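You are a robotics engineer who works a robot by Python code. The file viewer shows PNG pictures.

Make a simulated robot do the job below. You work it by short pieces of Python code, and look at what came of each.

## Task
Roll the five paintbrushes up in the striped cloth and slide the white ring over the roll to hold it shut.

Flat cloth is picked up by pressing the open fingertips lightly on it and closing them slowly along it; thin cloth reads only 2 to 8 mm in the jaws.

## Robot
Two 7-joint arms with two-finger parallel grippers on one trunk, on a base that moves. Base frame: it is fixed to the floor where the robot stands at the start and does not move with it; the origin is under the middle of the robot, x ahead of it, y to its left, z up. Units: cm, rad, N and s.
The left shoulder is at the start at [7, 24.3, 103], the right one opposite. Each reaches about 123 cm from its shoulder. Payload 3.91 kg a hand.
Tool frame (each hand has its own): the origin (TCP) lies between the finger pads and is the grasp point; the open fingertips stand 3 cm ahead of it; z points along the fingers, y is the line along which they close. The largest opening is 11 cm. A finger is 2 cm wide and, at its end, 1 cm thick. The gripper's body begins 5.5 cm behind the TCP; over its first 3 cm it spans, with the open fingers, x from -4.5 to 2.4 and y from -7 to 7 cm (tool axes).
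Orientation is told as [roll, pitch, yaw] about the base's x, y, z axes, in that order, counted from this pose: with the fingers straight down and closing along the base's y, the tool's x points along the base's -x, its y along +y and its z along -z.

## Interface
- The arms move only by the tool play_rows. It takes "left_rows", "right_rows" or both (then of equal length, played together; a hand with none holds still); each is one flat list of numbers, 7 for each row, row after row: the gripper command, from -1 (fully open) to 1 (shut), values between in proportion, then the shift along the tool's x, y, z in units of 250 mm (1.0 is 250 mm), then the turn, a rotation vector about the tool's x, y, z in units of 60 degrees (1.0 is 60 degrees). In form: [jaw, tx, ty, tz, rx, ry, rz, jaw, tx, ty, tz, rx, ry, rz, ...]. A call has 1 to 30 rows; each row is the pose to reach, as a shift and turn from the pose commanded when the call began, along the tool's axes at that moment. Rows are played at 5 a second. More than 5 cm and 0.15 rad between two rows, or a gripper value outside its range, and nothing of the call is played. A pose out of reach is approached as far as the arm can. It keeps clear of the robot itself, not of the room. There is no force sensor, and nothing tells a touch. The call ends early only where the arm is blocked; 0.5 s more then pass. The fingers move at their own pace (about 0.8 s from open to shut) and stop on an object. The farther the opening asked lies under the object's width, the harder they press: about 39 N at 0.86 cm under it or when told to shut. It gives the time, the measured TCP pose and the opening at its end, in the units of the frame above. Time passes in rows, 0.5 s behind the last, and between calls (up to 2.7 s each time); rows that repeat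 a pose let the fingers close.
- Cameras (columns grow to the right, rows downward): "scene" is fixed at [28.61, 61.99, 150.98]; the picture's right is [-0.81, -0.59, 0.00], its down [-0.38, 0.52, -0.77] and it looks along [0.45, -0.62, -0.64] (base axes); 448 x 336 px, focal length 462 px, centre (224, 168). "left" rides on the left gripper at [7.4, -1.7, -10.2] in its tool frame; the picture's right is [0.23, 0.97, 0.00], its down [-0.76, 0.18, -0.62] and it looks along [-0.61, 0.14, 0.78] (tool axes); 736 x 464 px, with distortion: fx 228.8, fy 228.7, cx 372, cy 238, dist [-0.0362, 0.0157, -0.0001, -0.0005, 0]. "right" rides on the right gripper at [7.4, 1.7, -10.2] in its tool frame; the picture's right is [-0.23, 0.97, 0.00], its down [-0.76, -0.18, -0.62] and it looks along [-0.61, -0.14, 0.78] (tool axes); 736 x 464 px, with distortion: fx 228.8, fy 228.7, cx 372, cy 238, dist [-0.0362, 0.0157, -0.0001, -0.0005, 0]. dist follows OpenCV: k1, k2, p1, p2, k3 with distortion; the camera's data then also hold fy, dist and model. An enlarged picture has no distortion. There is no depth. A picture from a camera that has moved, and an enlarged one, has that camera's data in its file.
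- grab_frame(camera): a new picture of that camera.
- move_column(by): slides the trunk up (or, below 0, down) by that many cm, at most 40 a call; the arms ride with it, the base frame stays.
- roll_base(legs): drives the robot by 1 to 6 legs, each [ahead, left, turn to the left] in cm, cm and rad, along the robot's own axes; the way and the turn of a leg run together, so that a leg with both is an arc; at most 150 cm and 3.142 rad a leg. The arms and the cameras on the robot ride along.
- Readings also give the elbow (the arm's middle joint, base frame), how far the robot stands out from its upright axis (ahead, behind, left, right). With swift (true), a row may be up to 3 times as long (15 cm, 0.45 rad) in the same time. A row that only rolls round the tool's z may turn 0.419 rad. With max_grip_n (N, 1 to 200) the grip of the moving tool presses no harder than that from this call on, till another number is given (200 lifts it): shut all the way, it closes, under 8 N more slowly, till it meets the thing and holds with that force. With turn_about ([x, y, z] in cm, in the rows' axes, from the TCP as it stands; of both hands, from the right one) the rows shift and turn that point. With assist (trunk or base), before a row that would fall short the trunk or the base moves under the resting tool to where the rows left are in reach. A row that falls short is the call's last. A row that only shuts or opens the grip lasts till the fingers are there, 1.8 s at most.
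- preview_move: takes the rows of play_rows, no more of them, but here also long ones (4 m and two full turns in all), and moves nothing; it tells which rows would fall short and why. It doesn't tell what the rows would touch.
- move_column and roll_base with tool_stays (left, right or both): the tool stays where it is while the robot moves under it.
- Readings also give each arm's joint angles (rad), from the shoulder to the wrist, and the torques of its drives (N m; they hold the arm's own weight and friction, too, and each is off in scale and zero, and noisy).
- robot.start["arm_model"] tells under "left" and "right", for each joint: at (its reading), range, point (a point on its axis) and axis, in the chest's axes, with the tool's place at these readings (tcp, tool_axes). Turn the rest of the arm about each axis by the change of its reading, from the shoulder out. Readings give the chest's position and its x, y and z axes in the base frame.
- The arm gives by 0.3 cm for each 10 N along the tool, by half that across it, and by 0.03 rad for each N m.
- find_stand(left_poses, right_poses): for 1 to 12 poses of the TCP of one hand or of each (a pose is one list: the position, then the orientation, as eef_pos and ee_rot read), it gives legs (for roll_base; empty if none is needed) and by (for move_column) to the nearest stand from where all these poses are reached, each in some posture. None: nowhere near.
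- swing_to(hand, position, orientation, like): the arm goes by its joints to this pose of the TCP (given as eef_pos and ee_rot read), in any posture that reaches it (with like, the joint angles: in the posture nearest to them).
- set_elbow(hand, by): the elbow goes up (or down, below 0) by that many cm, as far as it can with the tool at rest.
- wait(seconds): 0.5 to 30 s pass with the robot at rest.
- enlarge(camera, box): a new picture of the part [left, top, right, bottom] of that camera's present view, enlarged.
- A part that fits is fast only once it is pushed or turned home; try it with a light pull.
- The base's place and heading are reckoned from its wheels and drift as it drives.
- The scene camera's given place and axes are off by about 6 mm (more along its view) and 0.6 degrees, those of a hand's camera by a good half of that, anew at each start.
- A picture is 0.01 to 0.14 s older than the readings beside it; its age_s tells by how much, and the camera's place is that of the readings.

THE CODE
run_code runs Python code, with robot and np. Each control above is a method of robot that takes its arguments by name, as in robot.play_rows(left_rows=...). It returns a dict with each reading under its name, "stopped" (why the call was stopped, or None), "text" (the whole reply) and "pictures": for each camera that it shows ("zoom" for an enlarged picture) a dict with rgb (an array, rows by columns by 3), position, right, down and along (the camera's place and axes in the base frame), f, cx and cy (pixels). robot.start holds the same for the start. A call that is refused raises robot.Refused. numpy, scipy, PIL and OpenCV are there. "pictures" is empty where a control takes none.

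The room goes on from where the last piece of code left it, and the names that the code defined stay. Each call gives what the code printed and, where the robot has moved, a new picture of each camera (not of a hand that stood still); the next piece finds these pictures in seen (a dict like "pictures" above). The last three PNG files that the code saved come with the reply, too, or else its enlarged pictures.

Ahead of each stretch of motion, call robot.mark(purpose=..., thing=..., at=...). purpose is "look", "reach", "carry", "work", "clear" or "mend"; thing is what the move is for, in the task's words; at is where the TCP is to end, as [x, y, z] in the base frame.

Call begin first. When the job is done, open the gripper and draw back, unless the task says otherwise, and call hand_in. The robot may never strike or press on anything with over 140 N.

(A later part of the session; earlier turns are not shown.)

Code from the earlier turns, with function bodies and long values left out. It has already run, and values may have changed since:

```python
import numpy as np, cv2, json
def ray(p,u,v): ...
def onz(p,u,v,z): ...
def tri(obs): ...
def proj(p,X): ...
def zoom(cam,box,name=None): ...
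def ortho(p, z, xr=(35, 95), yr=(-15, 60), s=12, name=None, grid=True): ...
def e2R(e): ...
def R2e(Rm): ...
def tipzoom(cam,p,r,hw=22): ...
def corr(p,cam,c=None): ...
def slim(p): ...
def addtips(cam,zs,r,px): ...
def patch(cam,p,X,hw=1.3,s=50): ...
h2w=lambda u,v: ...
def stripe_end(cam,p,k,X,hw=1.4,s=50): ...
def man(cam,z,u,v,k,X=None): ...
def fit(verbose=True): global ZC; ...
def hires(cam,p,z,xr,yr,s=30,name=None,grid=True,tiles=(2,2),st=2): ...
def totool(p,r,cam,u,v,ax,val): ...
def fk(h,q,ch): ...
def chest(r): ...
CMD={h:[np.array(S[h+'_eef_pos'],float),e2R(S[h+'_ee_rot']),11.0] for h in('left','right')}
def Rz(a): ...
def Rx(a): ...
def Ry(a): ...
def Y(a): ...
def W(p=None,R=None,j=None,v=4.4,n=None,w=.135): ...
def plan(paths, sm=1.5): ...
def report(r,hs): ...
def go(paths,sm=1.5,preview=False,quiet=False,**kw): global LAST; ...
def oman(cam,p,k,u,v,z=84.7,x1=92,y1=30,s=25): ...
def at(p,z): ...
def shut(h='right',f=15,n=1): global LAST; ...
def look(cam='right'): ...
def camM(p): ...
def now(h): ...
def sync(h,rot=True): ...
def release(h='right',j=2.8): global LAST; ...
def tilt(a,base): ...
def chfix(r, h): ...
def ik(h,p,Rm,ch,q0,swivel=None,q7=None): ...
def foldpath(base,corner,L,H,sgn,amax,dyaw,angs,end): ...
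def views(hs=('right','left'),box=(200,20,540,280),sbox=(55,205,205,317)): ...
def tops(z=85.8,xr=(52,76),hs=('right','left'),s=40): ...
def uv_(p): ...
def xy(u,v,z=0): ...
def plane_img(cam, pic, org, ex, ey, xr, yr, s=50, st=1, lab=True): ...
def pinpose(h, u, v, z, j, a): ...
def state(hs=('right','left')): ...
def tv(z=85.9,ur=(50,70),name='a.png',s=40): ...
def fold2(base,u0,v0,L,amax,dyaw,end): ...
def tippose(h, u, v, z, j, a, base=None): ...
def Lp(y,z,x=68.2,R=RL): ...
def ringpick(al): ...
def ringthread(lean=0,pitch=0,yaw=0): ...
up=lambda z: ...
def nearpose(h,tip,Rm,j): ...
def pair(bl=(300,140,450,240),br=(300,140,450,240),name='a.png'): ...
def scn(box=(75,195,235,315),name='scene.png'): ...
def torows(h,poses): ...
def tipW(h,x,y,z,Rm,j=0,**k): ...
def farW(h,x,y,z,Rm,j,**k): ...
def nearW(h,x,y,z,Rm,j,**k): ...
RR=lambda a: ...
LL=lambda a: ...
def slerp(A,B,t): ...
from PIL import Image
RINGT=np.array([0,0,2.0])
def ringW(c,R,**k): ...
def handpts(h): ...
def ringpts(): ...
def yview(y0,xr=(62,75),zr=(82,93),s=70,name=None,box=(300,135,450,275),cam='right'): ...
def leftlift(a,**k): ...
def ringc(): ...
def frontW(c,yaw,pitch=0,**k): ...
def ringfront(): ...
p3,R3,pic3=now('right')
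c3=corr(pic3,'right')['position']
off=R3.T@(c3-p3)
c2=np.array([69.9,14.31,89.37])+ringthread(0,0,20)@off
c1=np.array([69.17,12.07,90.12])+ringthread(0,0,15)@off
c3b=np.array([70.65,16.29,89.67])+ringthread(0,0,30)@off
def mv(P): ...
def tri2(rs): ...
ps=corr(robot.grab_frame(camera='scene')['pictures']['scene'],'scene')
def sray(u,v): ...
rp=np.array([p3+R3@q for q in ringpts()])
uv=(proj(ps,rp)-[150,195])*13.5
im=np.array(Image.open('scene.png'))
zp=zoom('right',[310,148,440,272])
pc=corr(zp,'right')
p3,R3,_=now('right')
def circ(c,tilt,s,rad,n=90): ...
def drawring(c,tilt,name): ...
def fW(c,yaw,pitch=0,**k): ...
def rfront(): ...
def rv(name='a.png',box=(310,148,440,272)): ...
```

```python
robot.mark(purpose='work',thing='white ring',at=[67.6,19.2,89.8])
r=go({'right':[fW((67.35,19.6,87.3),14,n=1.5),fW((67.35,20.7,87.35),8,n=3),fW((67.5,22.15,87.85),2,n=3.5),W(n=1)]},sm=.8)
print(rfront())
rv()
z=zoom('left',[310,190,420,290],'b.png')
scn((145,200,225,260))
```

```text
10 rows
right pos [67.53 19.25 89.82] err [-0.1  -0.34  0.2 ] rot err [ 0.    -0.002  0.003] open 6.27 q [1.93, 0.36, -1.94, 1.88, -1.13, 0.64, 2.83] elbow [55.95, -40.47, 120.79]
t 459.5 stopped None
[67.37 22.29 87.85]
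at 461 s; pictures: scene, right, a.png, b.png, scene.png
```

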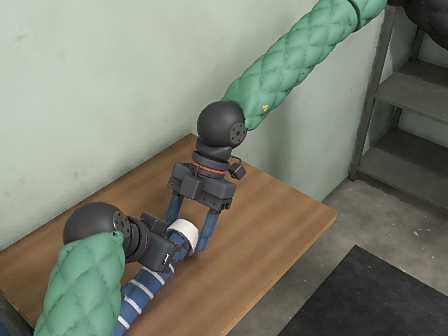

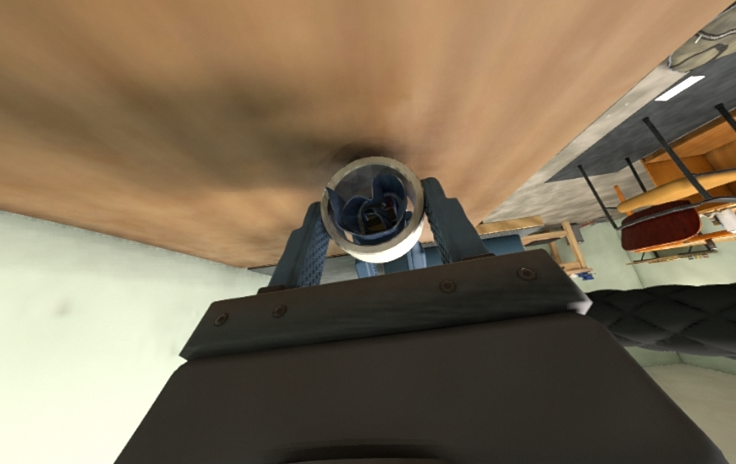

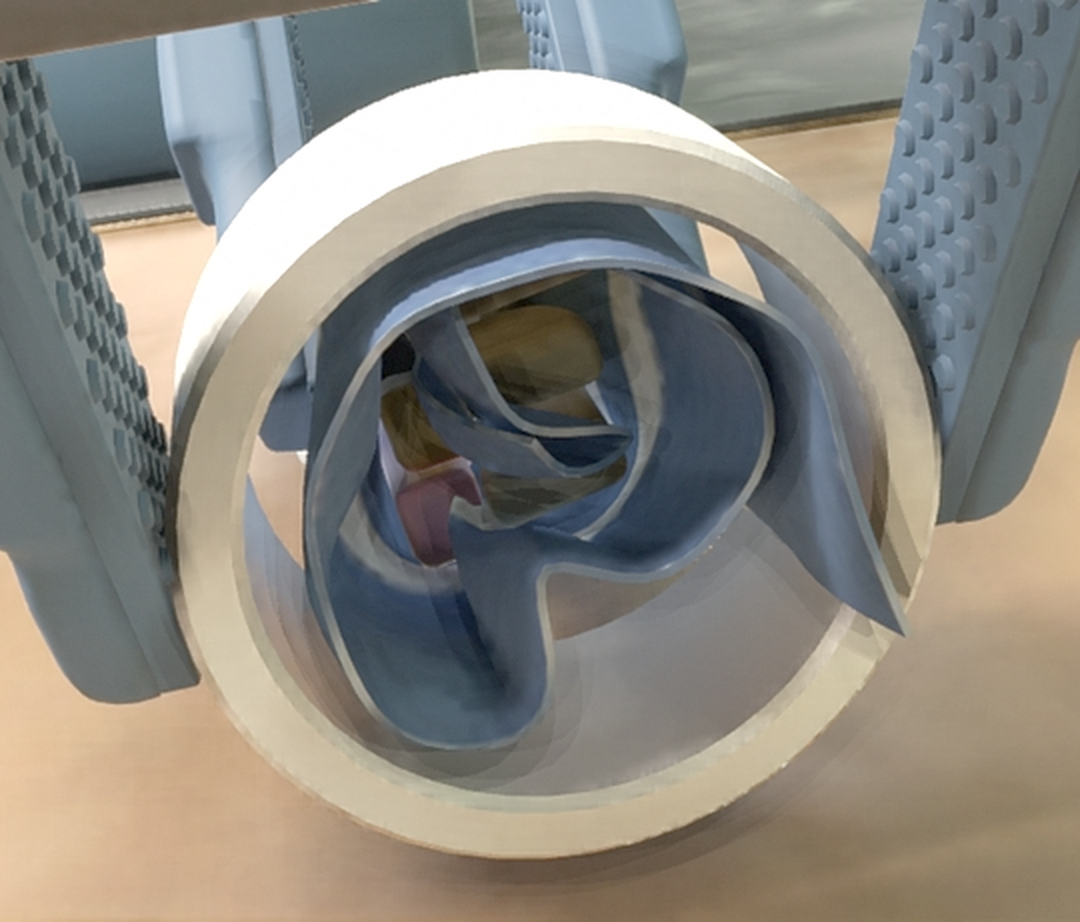

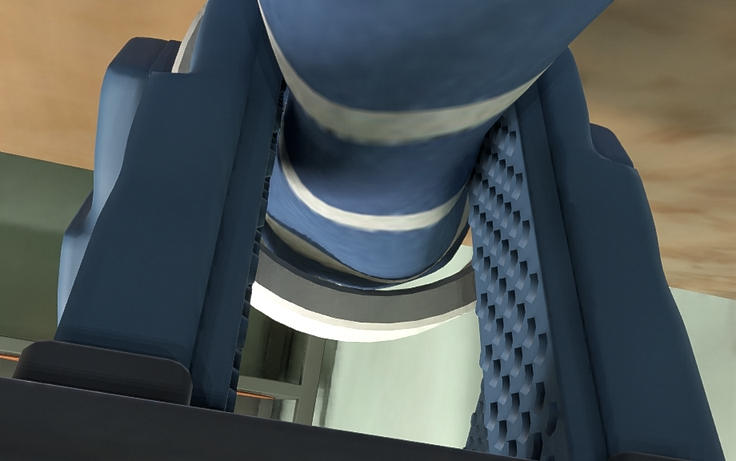

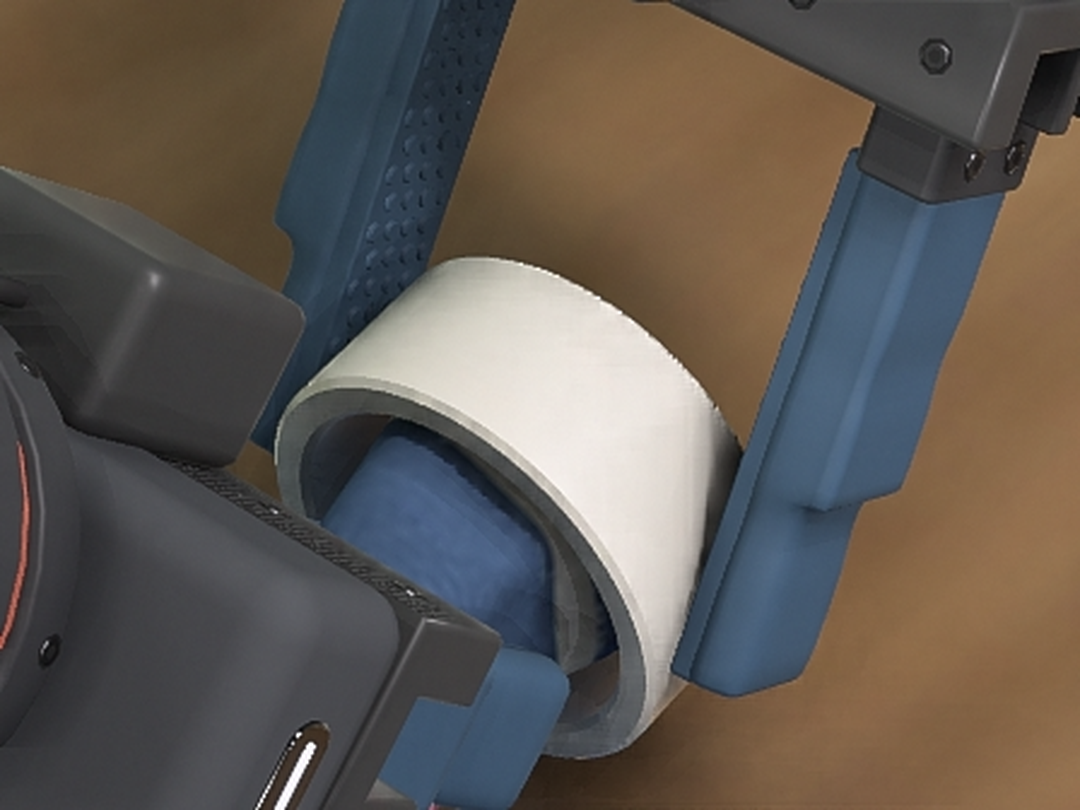

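```python
scn((155,245,203,281))
z=zoom('left',[305,140,385,230],'b.png')
z=zoom('right',[385,190,425,230]);im=np.rot90(z['rgb'],2);Image.fromarray(im).save('a.png')
```

```text
at 464 s; pictures: scene.png, b.png, a.png
```

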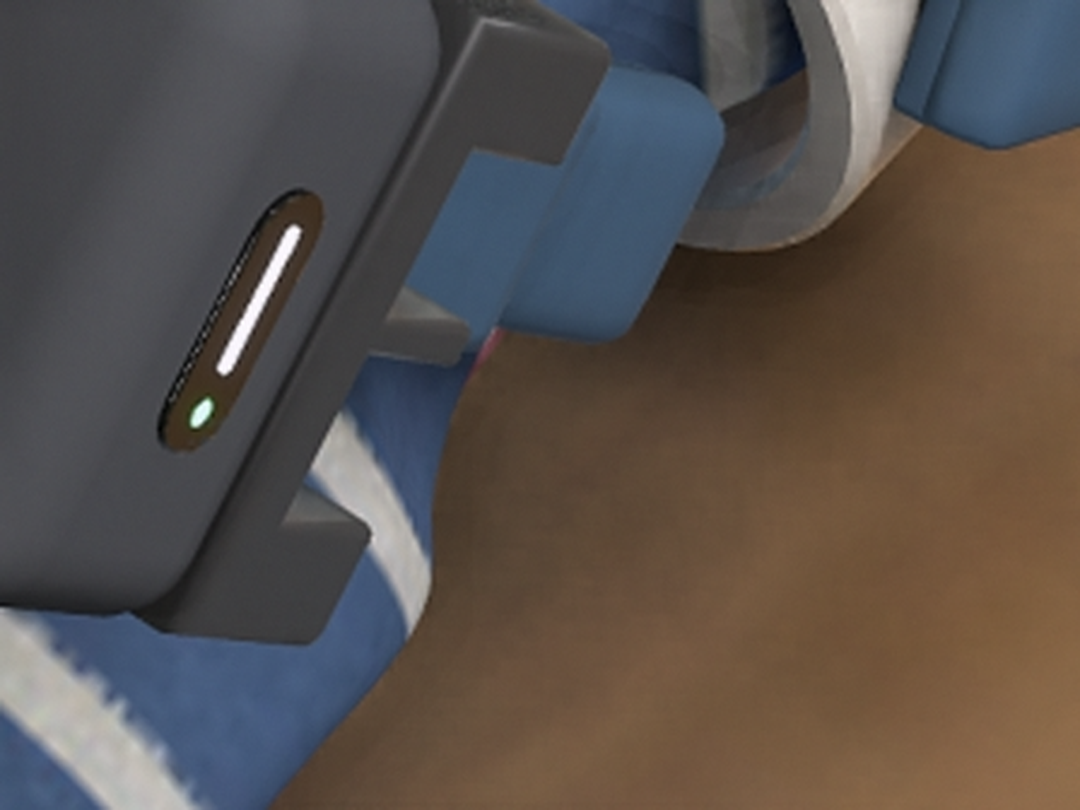

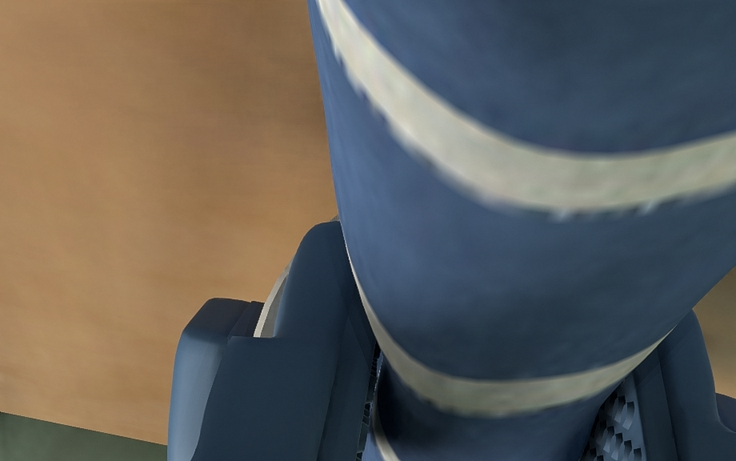

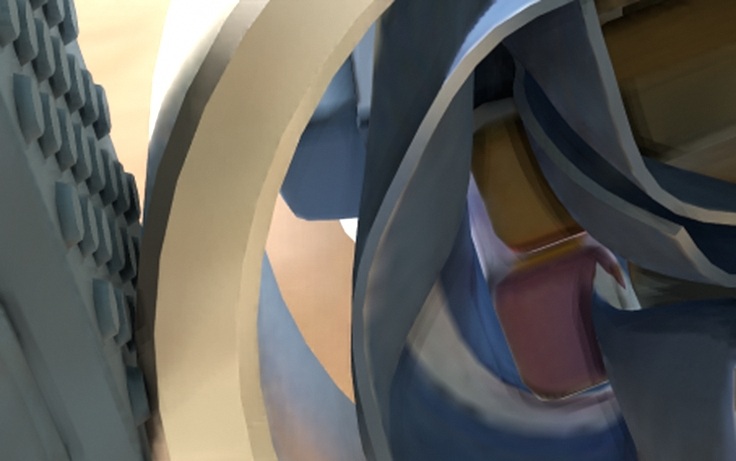

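```python
zp5=zoom('right',[310,148,440,272]);pc5=corr(zp5,'right');p5,R5,_=now('right')
def rvray(u,v,pos,R):
    # pixel in the rv() picture -> ray, for the right hand at (pos,R)
    uu=735-(100+u/2);vv=460-v/2
    o,d=ray(pc5,uu,vv);ot=R5.T@(o-p5);dt=R5.T@d
    return (pos+R@ot,pos+R@ot+R@dt)
V4=(np.array([68.02,16.68,89.56]),ringthread(0,0,16.2));V5=(p5,R5)
print(p5)
print('pink',tri2([rvray(495,378,*V4),rvray(445,518,*V5),(c3,np.array([68.25,18.8,88.2]))]))
print('pink 4-5',tri2([rvray(495,378,*V4),rvray(445,518,*V5)]))
print('pink 3-5',tri2([rvray(445,518,*V5),(c3,np.array([68.25,18.8,88.2]))]))
print('yellow',tri2([rvray(470,330,*V4),rvray(405,468,*V5)]))
print('red corner',tri2([rvray(648,355,*V4),rvray(620,490,*V5)]))
print('green',tri2([rvray(640,250,*V4),rvray(600,375,*V5)]))
im=np.array(Image.fromarray((255*(np.rot90(zoom('right',[345,185,405,245])['rgb'],2)/255.)**.5).astype(np.uint8)).resize((1104,692),Image.LANCZOS));Image.fromarray(im).save('a.png')
```

```text
[67.47639467 19.40929157 89.67681348]
pink [66.55 22.17 86.87]
pink 4-5 [66.55 22.09 86.91]
pink 3-5 [66.54 22.18 86.83]
yellow [66.26 22.51 87.34]
red corner [68.3  21.98 86.98]
green [68.32 22.41 88.06]
at 467 s; pictures: a.png
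```

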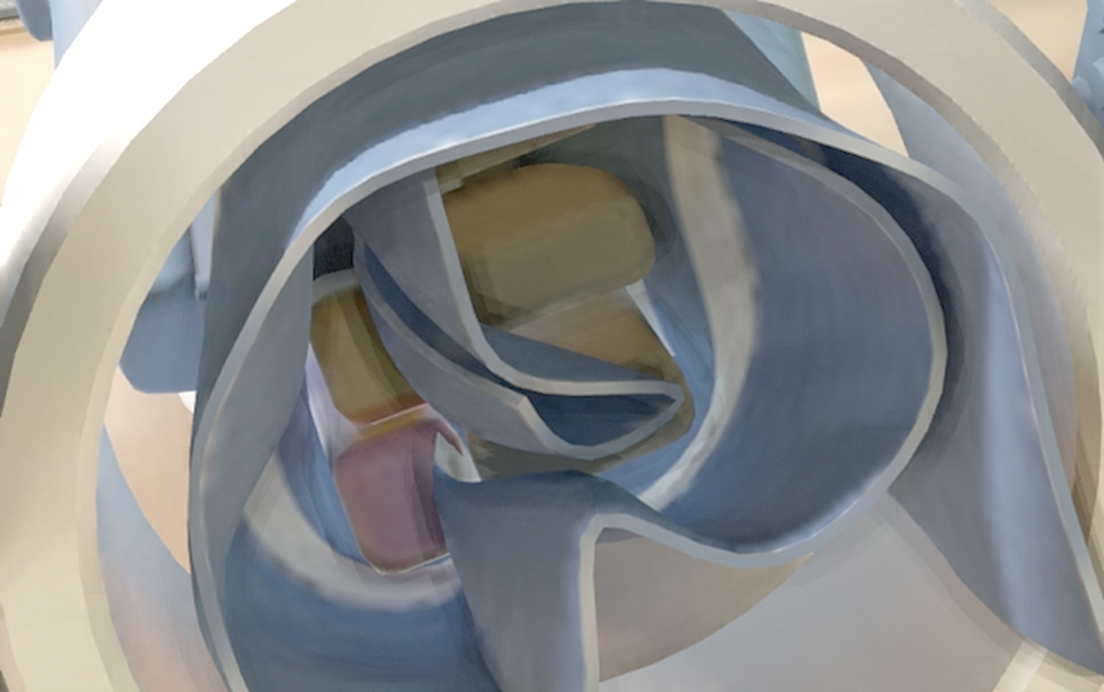

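```python
path={'right':[fW((67.45,22.25,87.9),4,-12,n=2.5),fW((67.45,22.35,88.2),4,-19,n=2.5),W(n=1)]}
go(path,preview=True,sm=1)
o=plan(path,1)['right']
print([(round(float((p+(R@ringpts().T).T)[:,2].min()),2),round(float((p+(R@handpts('right').T).T)[:,2].min()),1)) for p,R,j in o])
robot.mark(purpose='work',thing='white ring',at=[67.7,19.1,88.9])
r=go(path,sm=1)
print(rfront())
rv()
z=zoom('left',[300,150,430,290],'b.png')
scn((145,205,225,265))
```

```text
7 rows: every row is in reach
[(84.65, 86.5), (84.43, 86.4), (84.26, 86.3), (84.24, 86.3), (84.25, 86.1), (84.27, 85.7), (84.27, 85.7)]
7 rows
right pos [67.63 19.09 89.18] err [-0.08 -0.34  0.25] rot err [0.002 0.001 0.008] open 6.27 q [1.71, 0.48, -1.79, 1.91, -1.07, 0.47, 2.6] elbow [56.25, -45.94, 109.78]
t 471.6 stopped None
[67.44 22.47 88.34]
at 473 s; pictures: scene, right, a.png, b.png, scene.png
```

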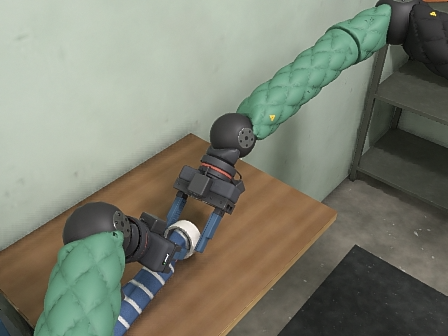

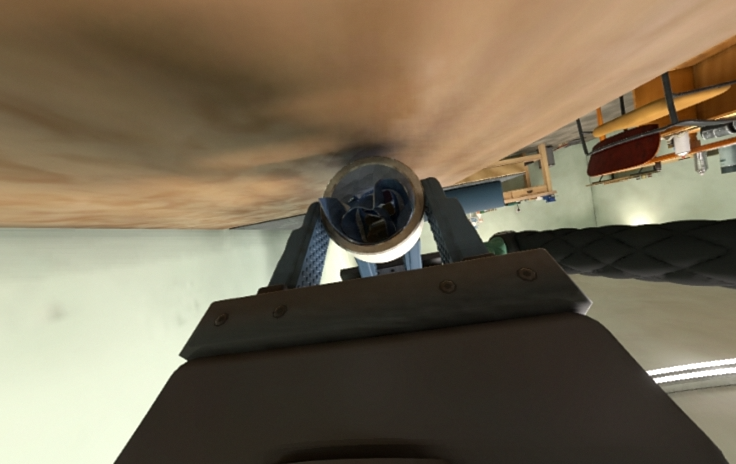

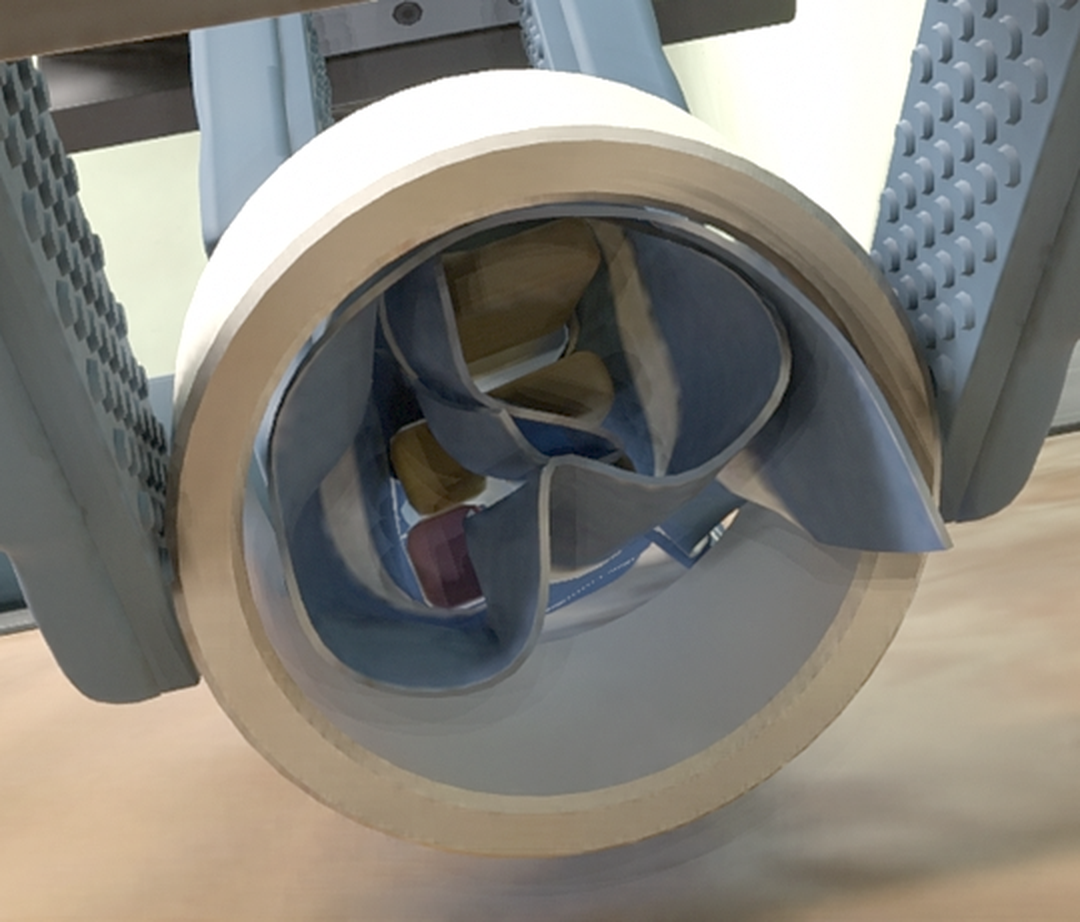

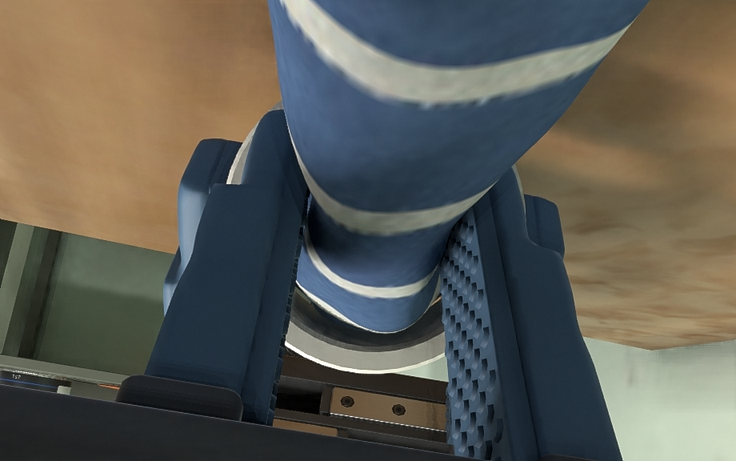

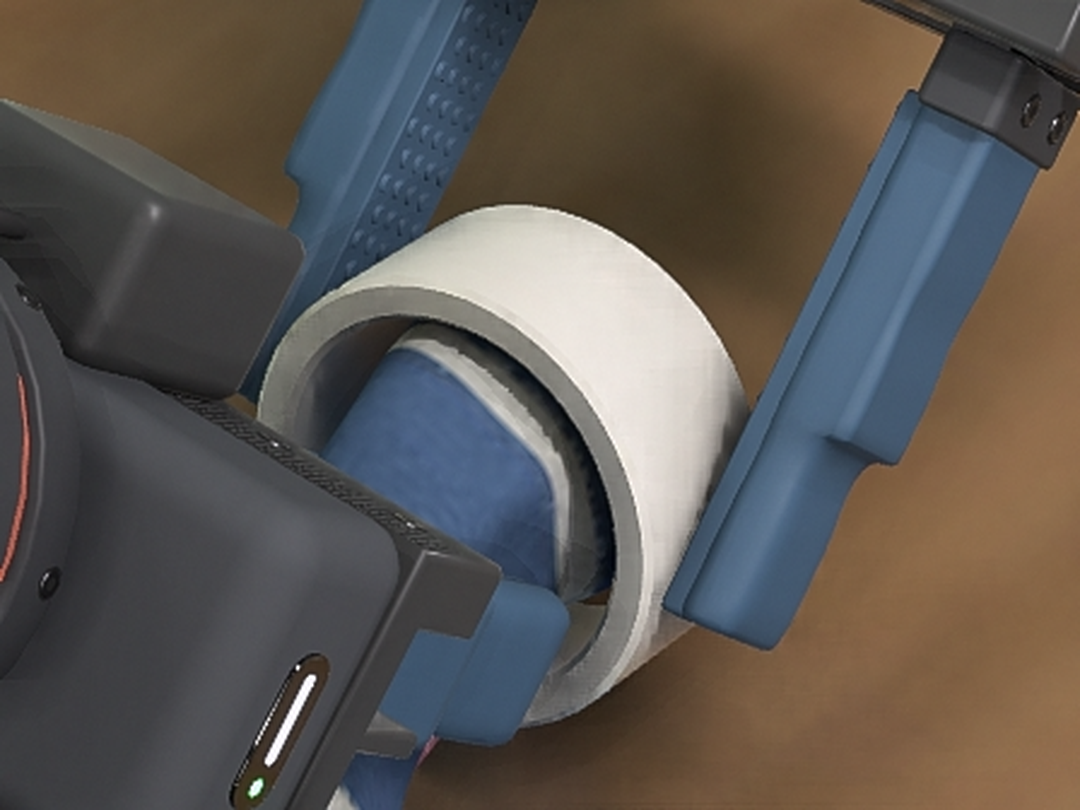

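```python
robot.mark(purpose='reach',thing='rolled cloth',at=[66.5,32.0,92.0])
pL=CMD['left'][0].copy()
RL2=Rz(3)@Rx(-25)@Y(-90)
path={'left':[W(pL,j=3.8,n=2),W(pL+[0,.6,.1],j=5.5,n=2),W(pL+[-.1,2.8,2.6],j=7,n=2.5),W([66.5,32,92.5],RL2,j=7.5,n=3),W(n=1)]}
go(path,preview=True,sm=1)
r=go(path,sm=1,max_grip_n=10)
rv()
scn((110,200,230,290))
```

```text
12 rows: every row is in reach
12 rows
left pos [66.46 31.83 92.43] err [-0.04 -0.17 -0.07] rot err [ 0.005  0.    -0.005] open 7.74 q [1.71, 1.19, -1.59, 2.06, 1.92, -1.31, -0.68] elbow [30.49, 73.0, 106.64]
t 476.8 stopped None
at 477 s; pictures: scene, left, a.png, scene.png
```

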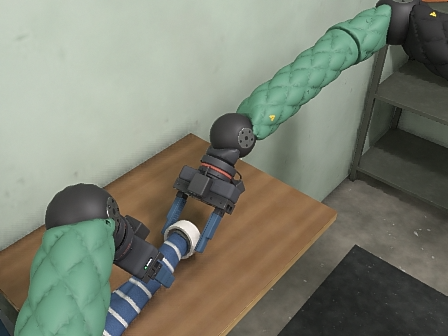

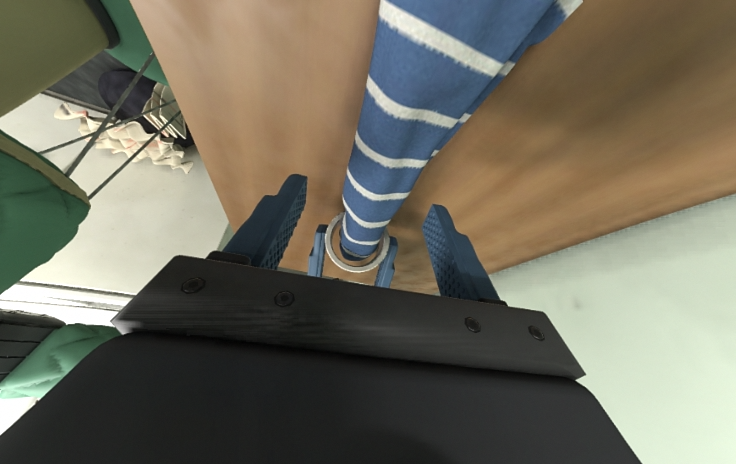

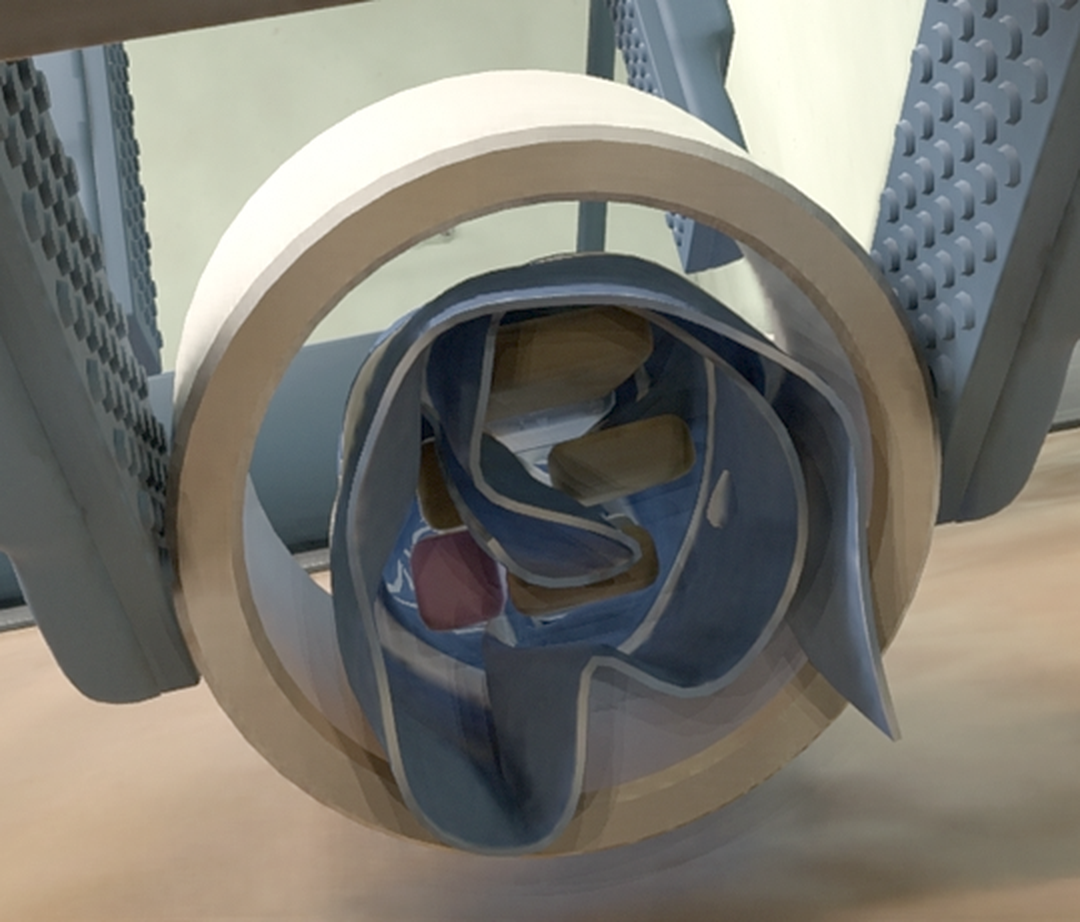

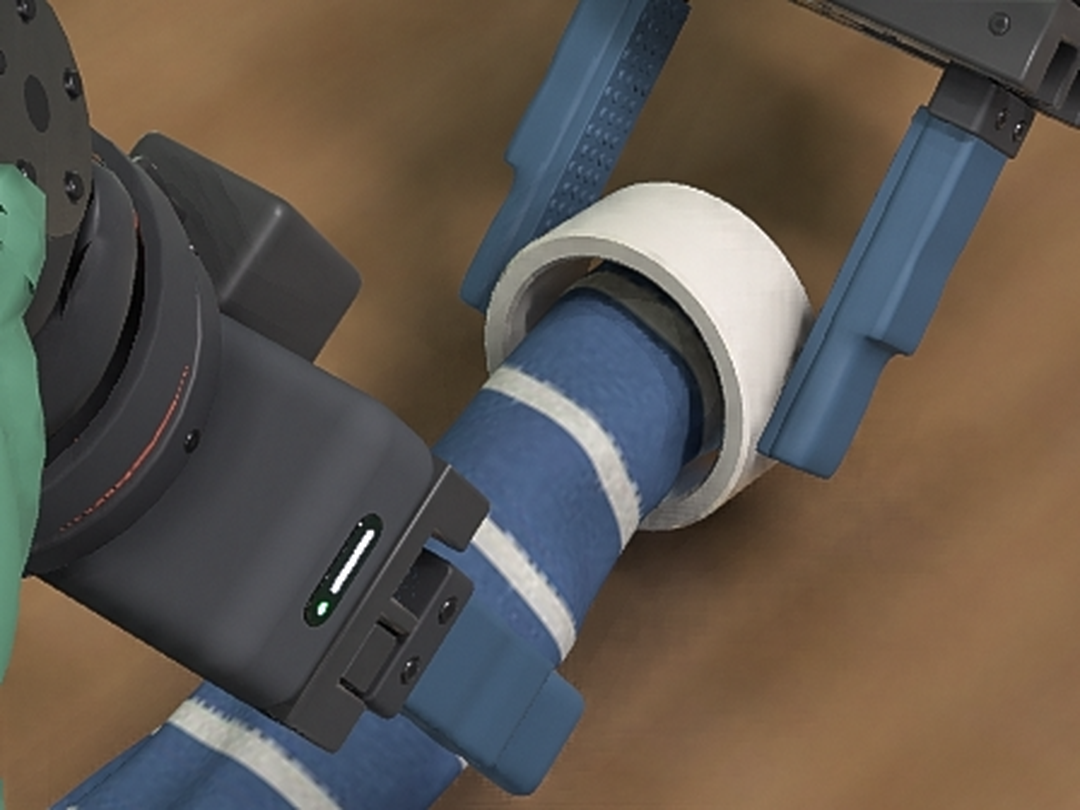

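```python
pl=robot.grab_frame(camera='left')['pictures']['left']
a=hires('left',pl,85.6,(60,75),(22,46),s=40,name='a.png',st=1)
b=hires('left',pl,84.2,(60,75),(22,46),s=40,name='b.png',st=1)
scn((85,255,193,336))
print(corr(pl,'left')['position'])
```

```text
[64.31913325 42.25639332 98.38364372]
at 477 s; pictures: a.png, b.png, scene.png
```

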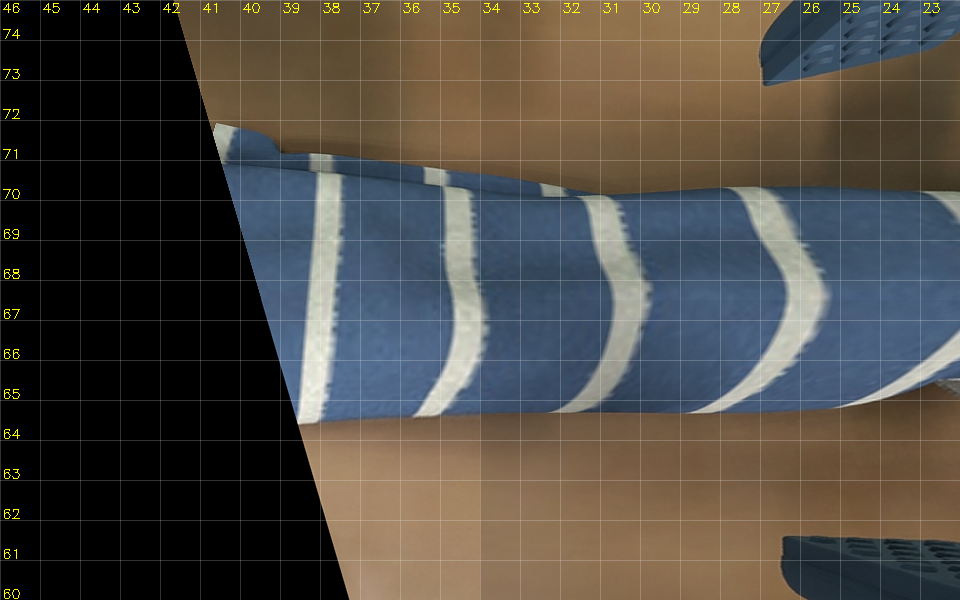

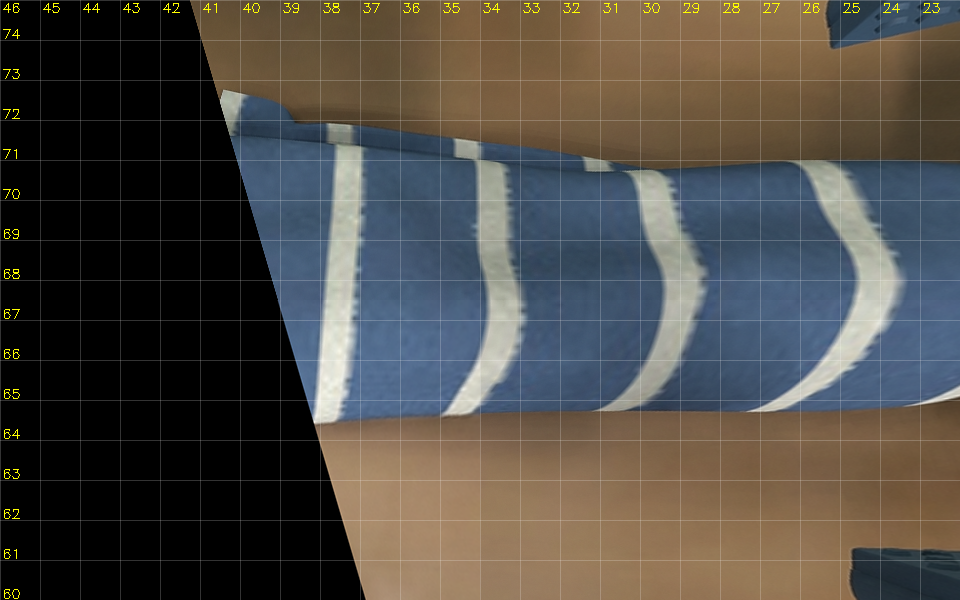

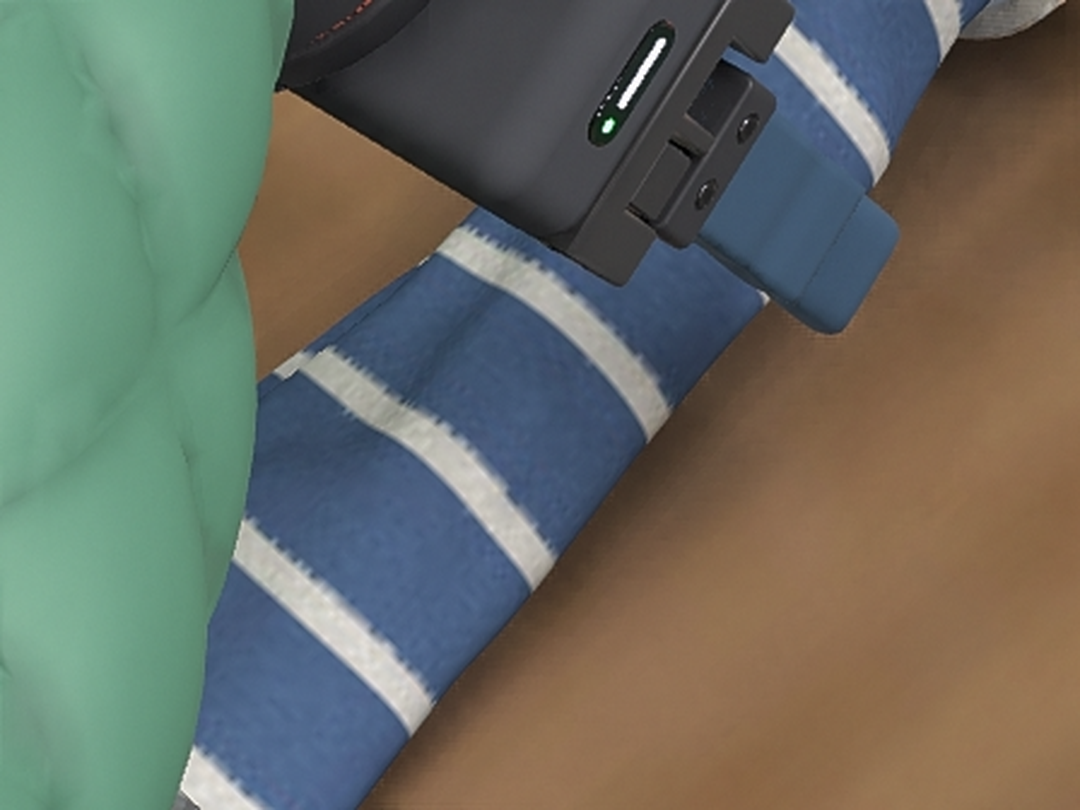

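```python
RL3=Rz(2)@Rx(-15)@Y(-90)
path={'left':[W([67.1,36.2,91.0],RL3,j=8.4,n=3),W([67.1,36.65,87.7],RL3,j=8.4,n=3),W([67.05,36.65,87.6],n=1),W([66.85,36.65,87.6],j=3.9,n=6)]}
go(path,preview=True,sm=1)
robot.mark(purpose='reach',thing='rolled cloth',at=[66.85,36.5,87.5])
r=go(path,sm=1,max_grip_n=10)
rv()
z=zoom('left',[270,110,490,290],'b.png')
scn((100,215,228,311))
```

```text
14 rows: every row is in reach
14 rows
left pos [66.72 36.31 87.62] err [-0.13 -0.34  0.02] rot err [-0.002  0.005 -0.003] open 3.89 q [1.7, 1.21, -1.64, 2.04, 1.78, -1.4, -0.72] elbow [29.71, 73.76, 105.94]
t 482.0 stopped None
at 482 s; pictures: scene, left, a.png, b.png, scene.png
```

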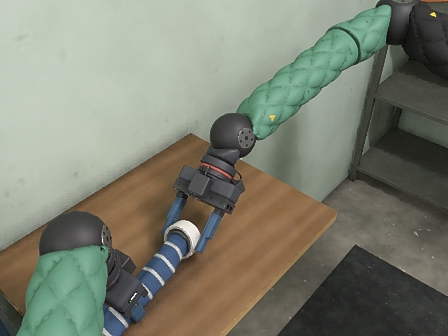

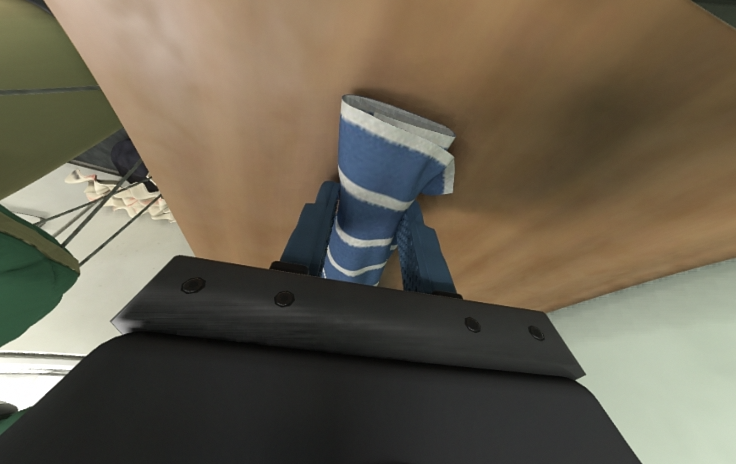

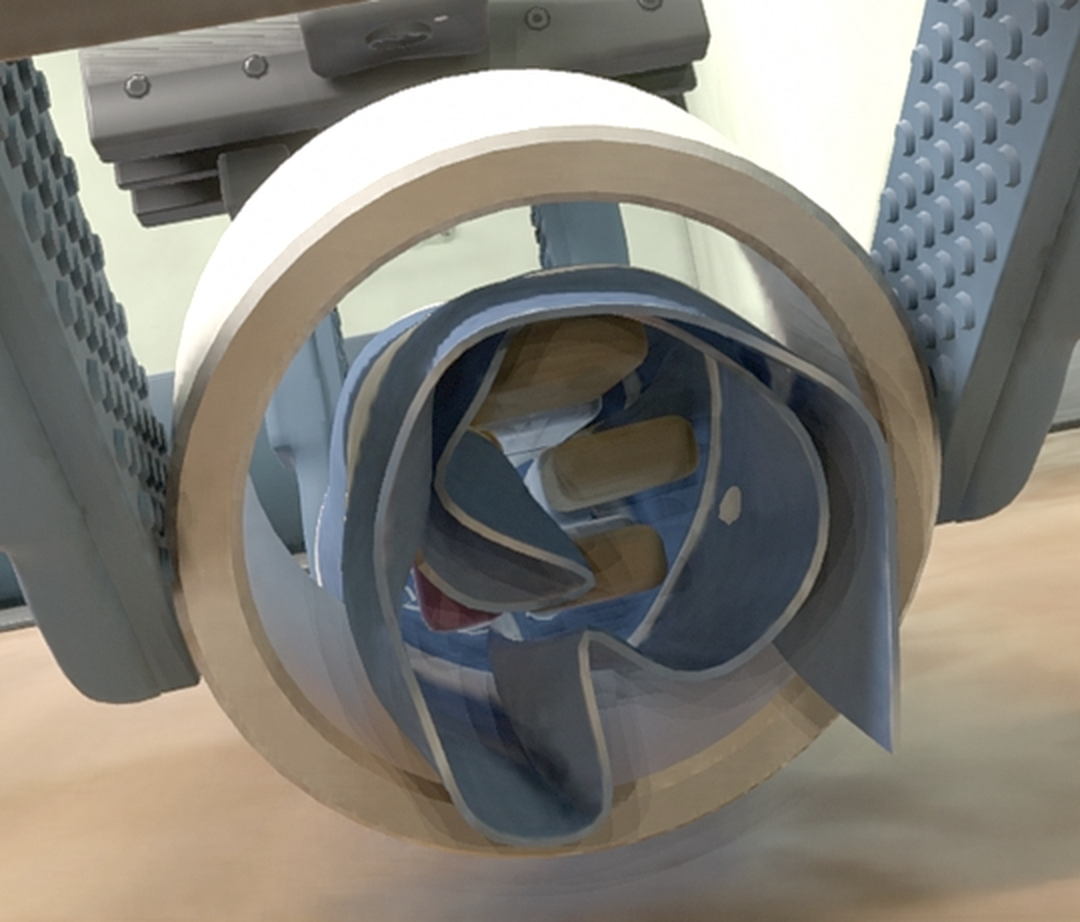

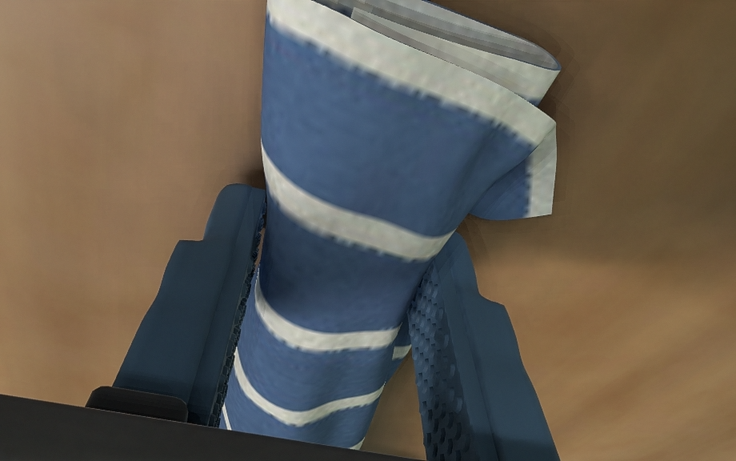

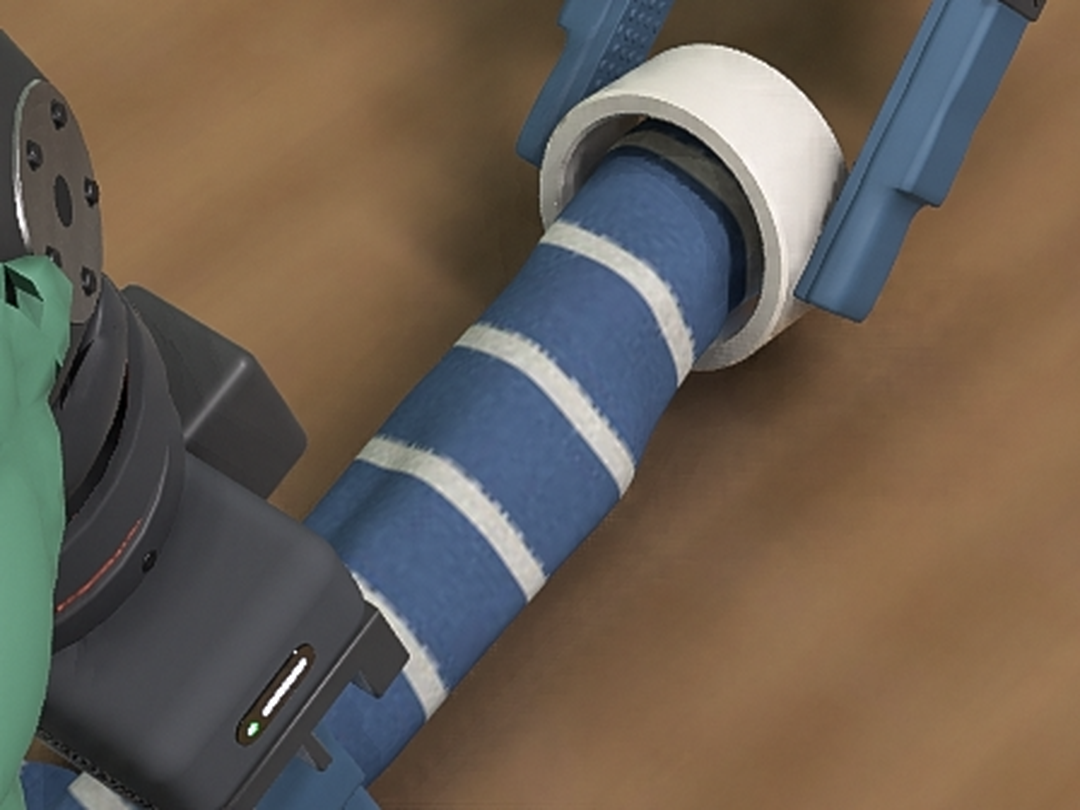

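```python
j=2.95
r=robot.play_rows(left_rows=[1-2*j/11,0,0,0,0,0,0]*13,max_grip_n=2);CMD['left'][2]=j;LAST=r
report(r,['left'])
z=zoom('left',[270,80,490,290],'b.png')
scn((100,215,228,311))
rv()
```

```text
left pos [66.75 36.36 87.6 ] err [-0.1  -0.29 -0.  ] rot err [ 0.001  0.    -0.004] open 2.94 q [1.7, 1.21, -1.64, 2.04, 1.78, -1.4, -0.72] elbow [29.18, 73.65, 106.04]
t 485.4 stopped None
at 486 s; pictures: scene, left, b.png, scene.png, a.png
```

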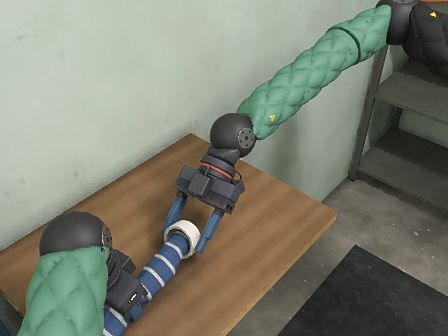

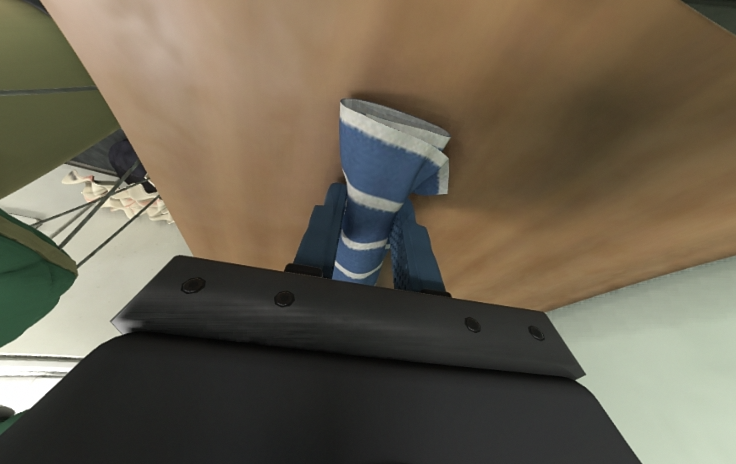

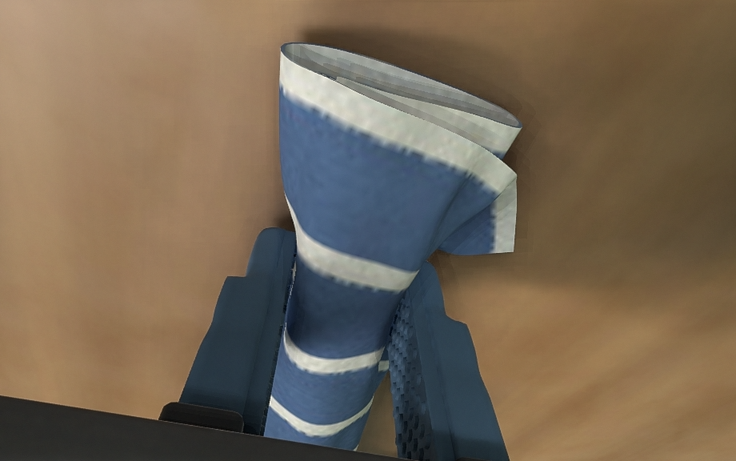

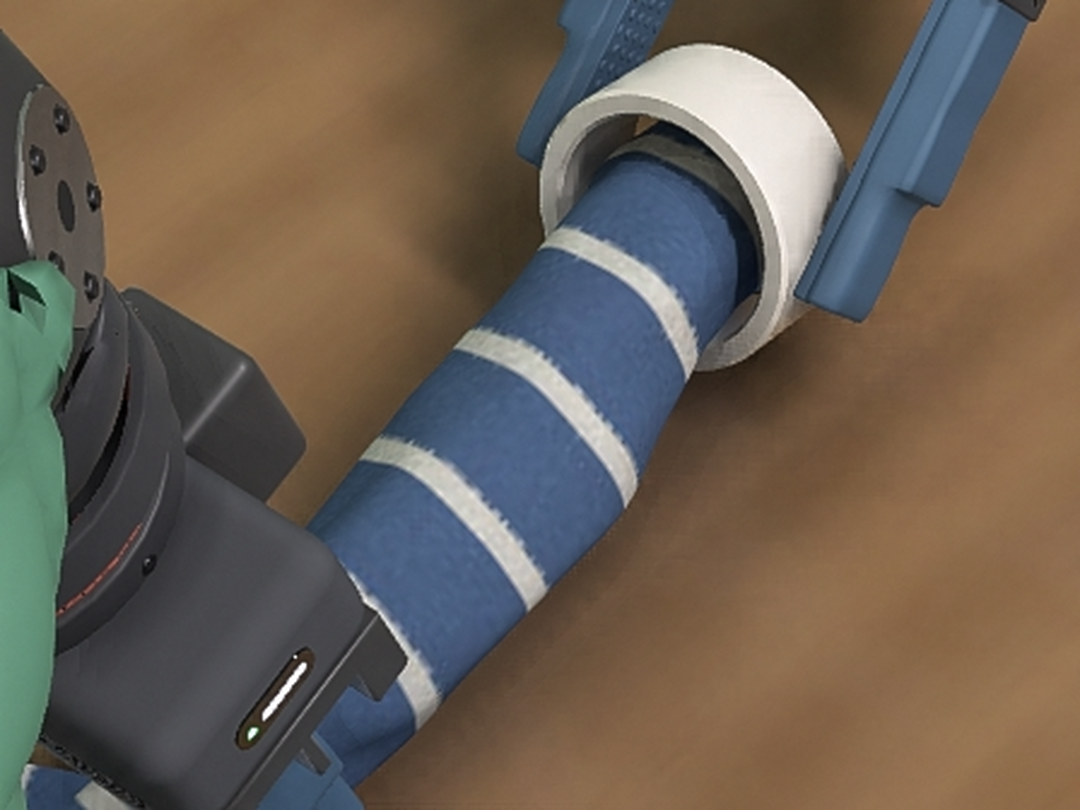

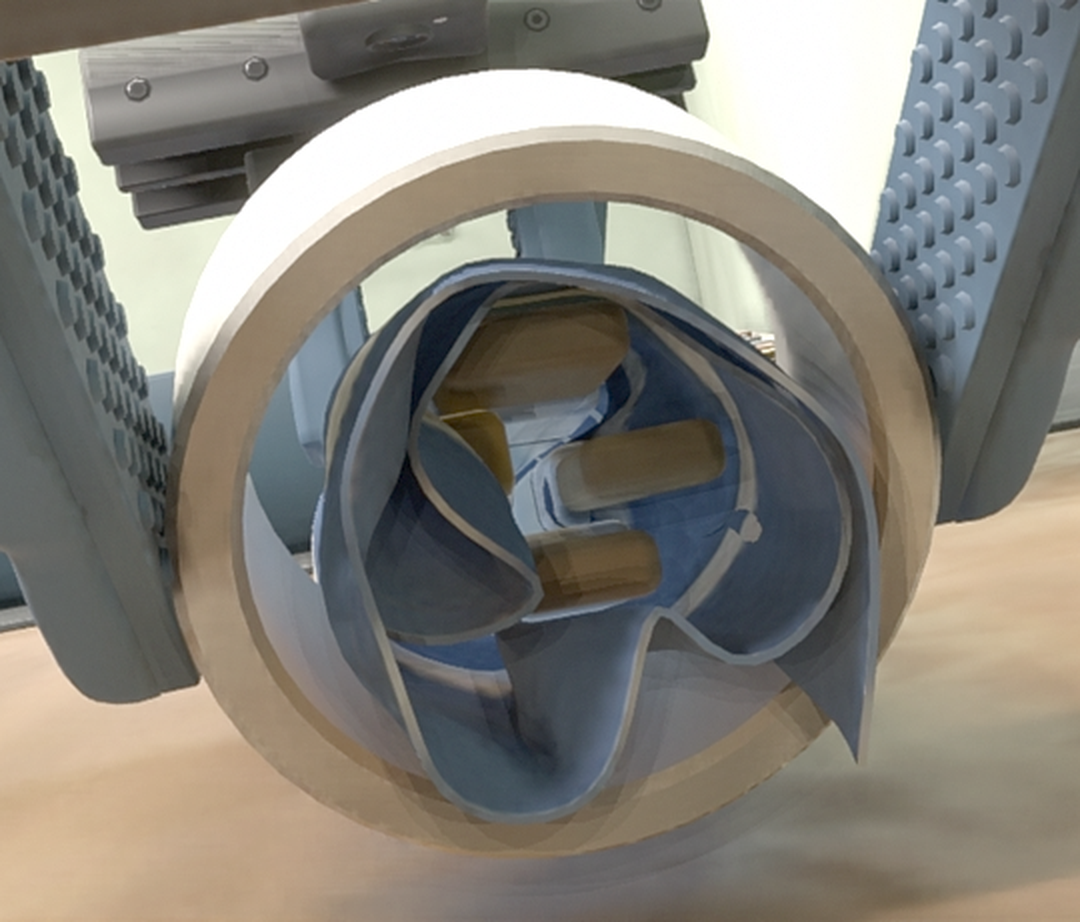

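```python
path={'right':[fW((67.4,24.2,88.1),5,-12,n=3),fW((67.2,27.3,87.8),5,-9,n=4.5),W(n=1)]}
go(path,preview=True,sm=1)
o=plan(path,1)['right']
print([(round(float((p+(R@ringpts().T).T)[:,2].min()),2)) for p,R,j in o])
robot.mark(purpose='work',thing='white ring',at=[67.5,24.1,89.2])
r=go(path,sm=1)
print(rfront())
z=zoom('left',[270,80,490,290],'b.png')
scn((100,215,228,311))
rv(box=(300,135,450,285))
```

```text
10 rows: every row is in reach
[84.29, 84.34, 84.39, 84.42, 84.39, 84.35, 84.32, 84.29, 84.27, 84.27]
10 rows
right pos [67.46 24.24 89.14] err [-0.04 -0.29  0.05] rot err [ 0.003 -0.003  0.005] open 6.27 q [1.83, 0.33, -1.87, 1.84, -1.1, 0.55, 2.73] elbow [57.73, -38.64, 115.9]
t 488.8 stopped None
[67.05 27.33 87.81]
at 490 s; pictures: scene, right, b.png, scene.png, a.png
```

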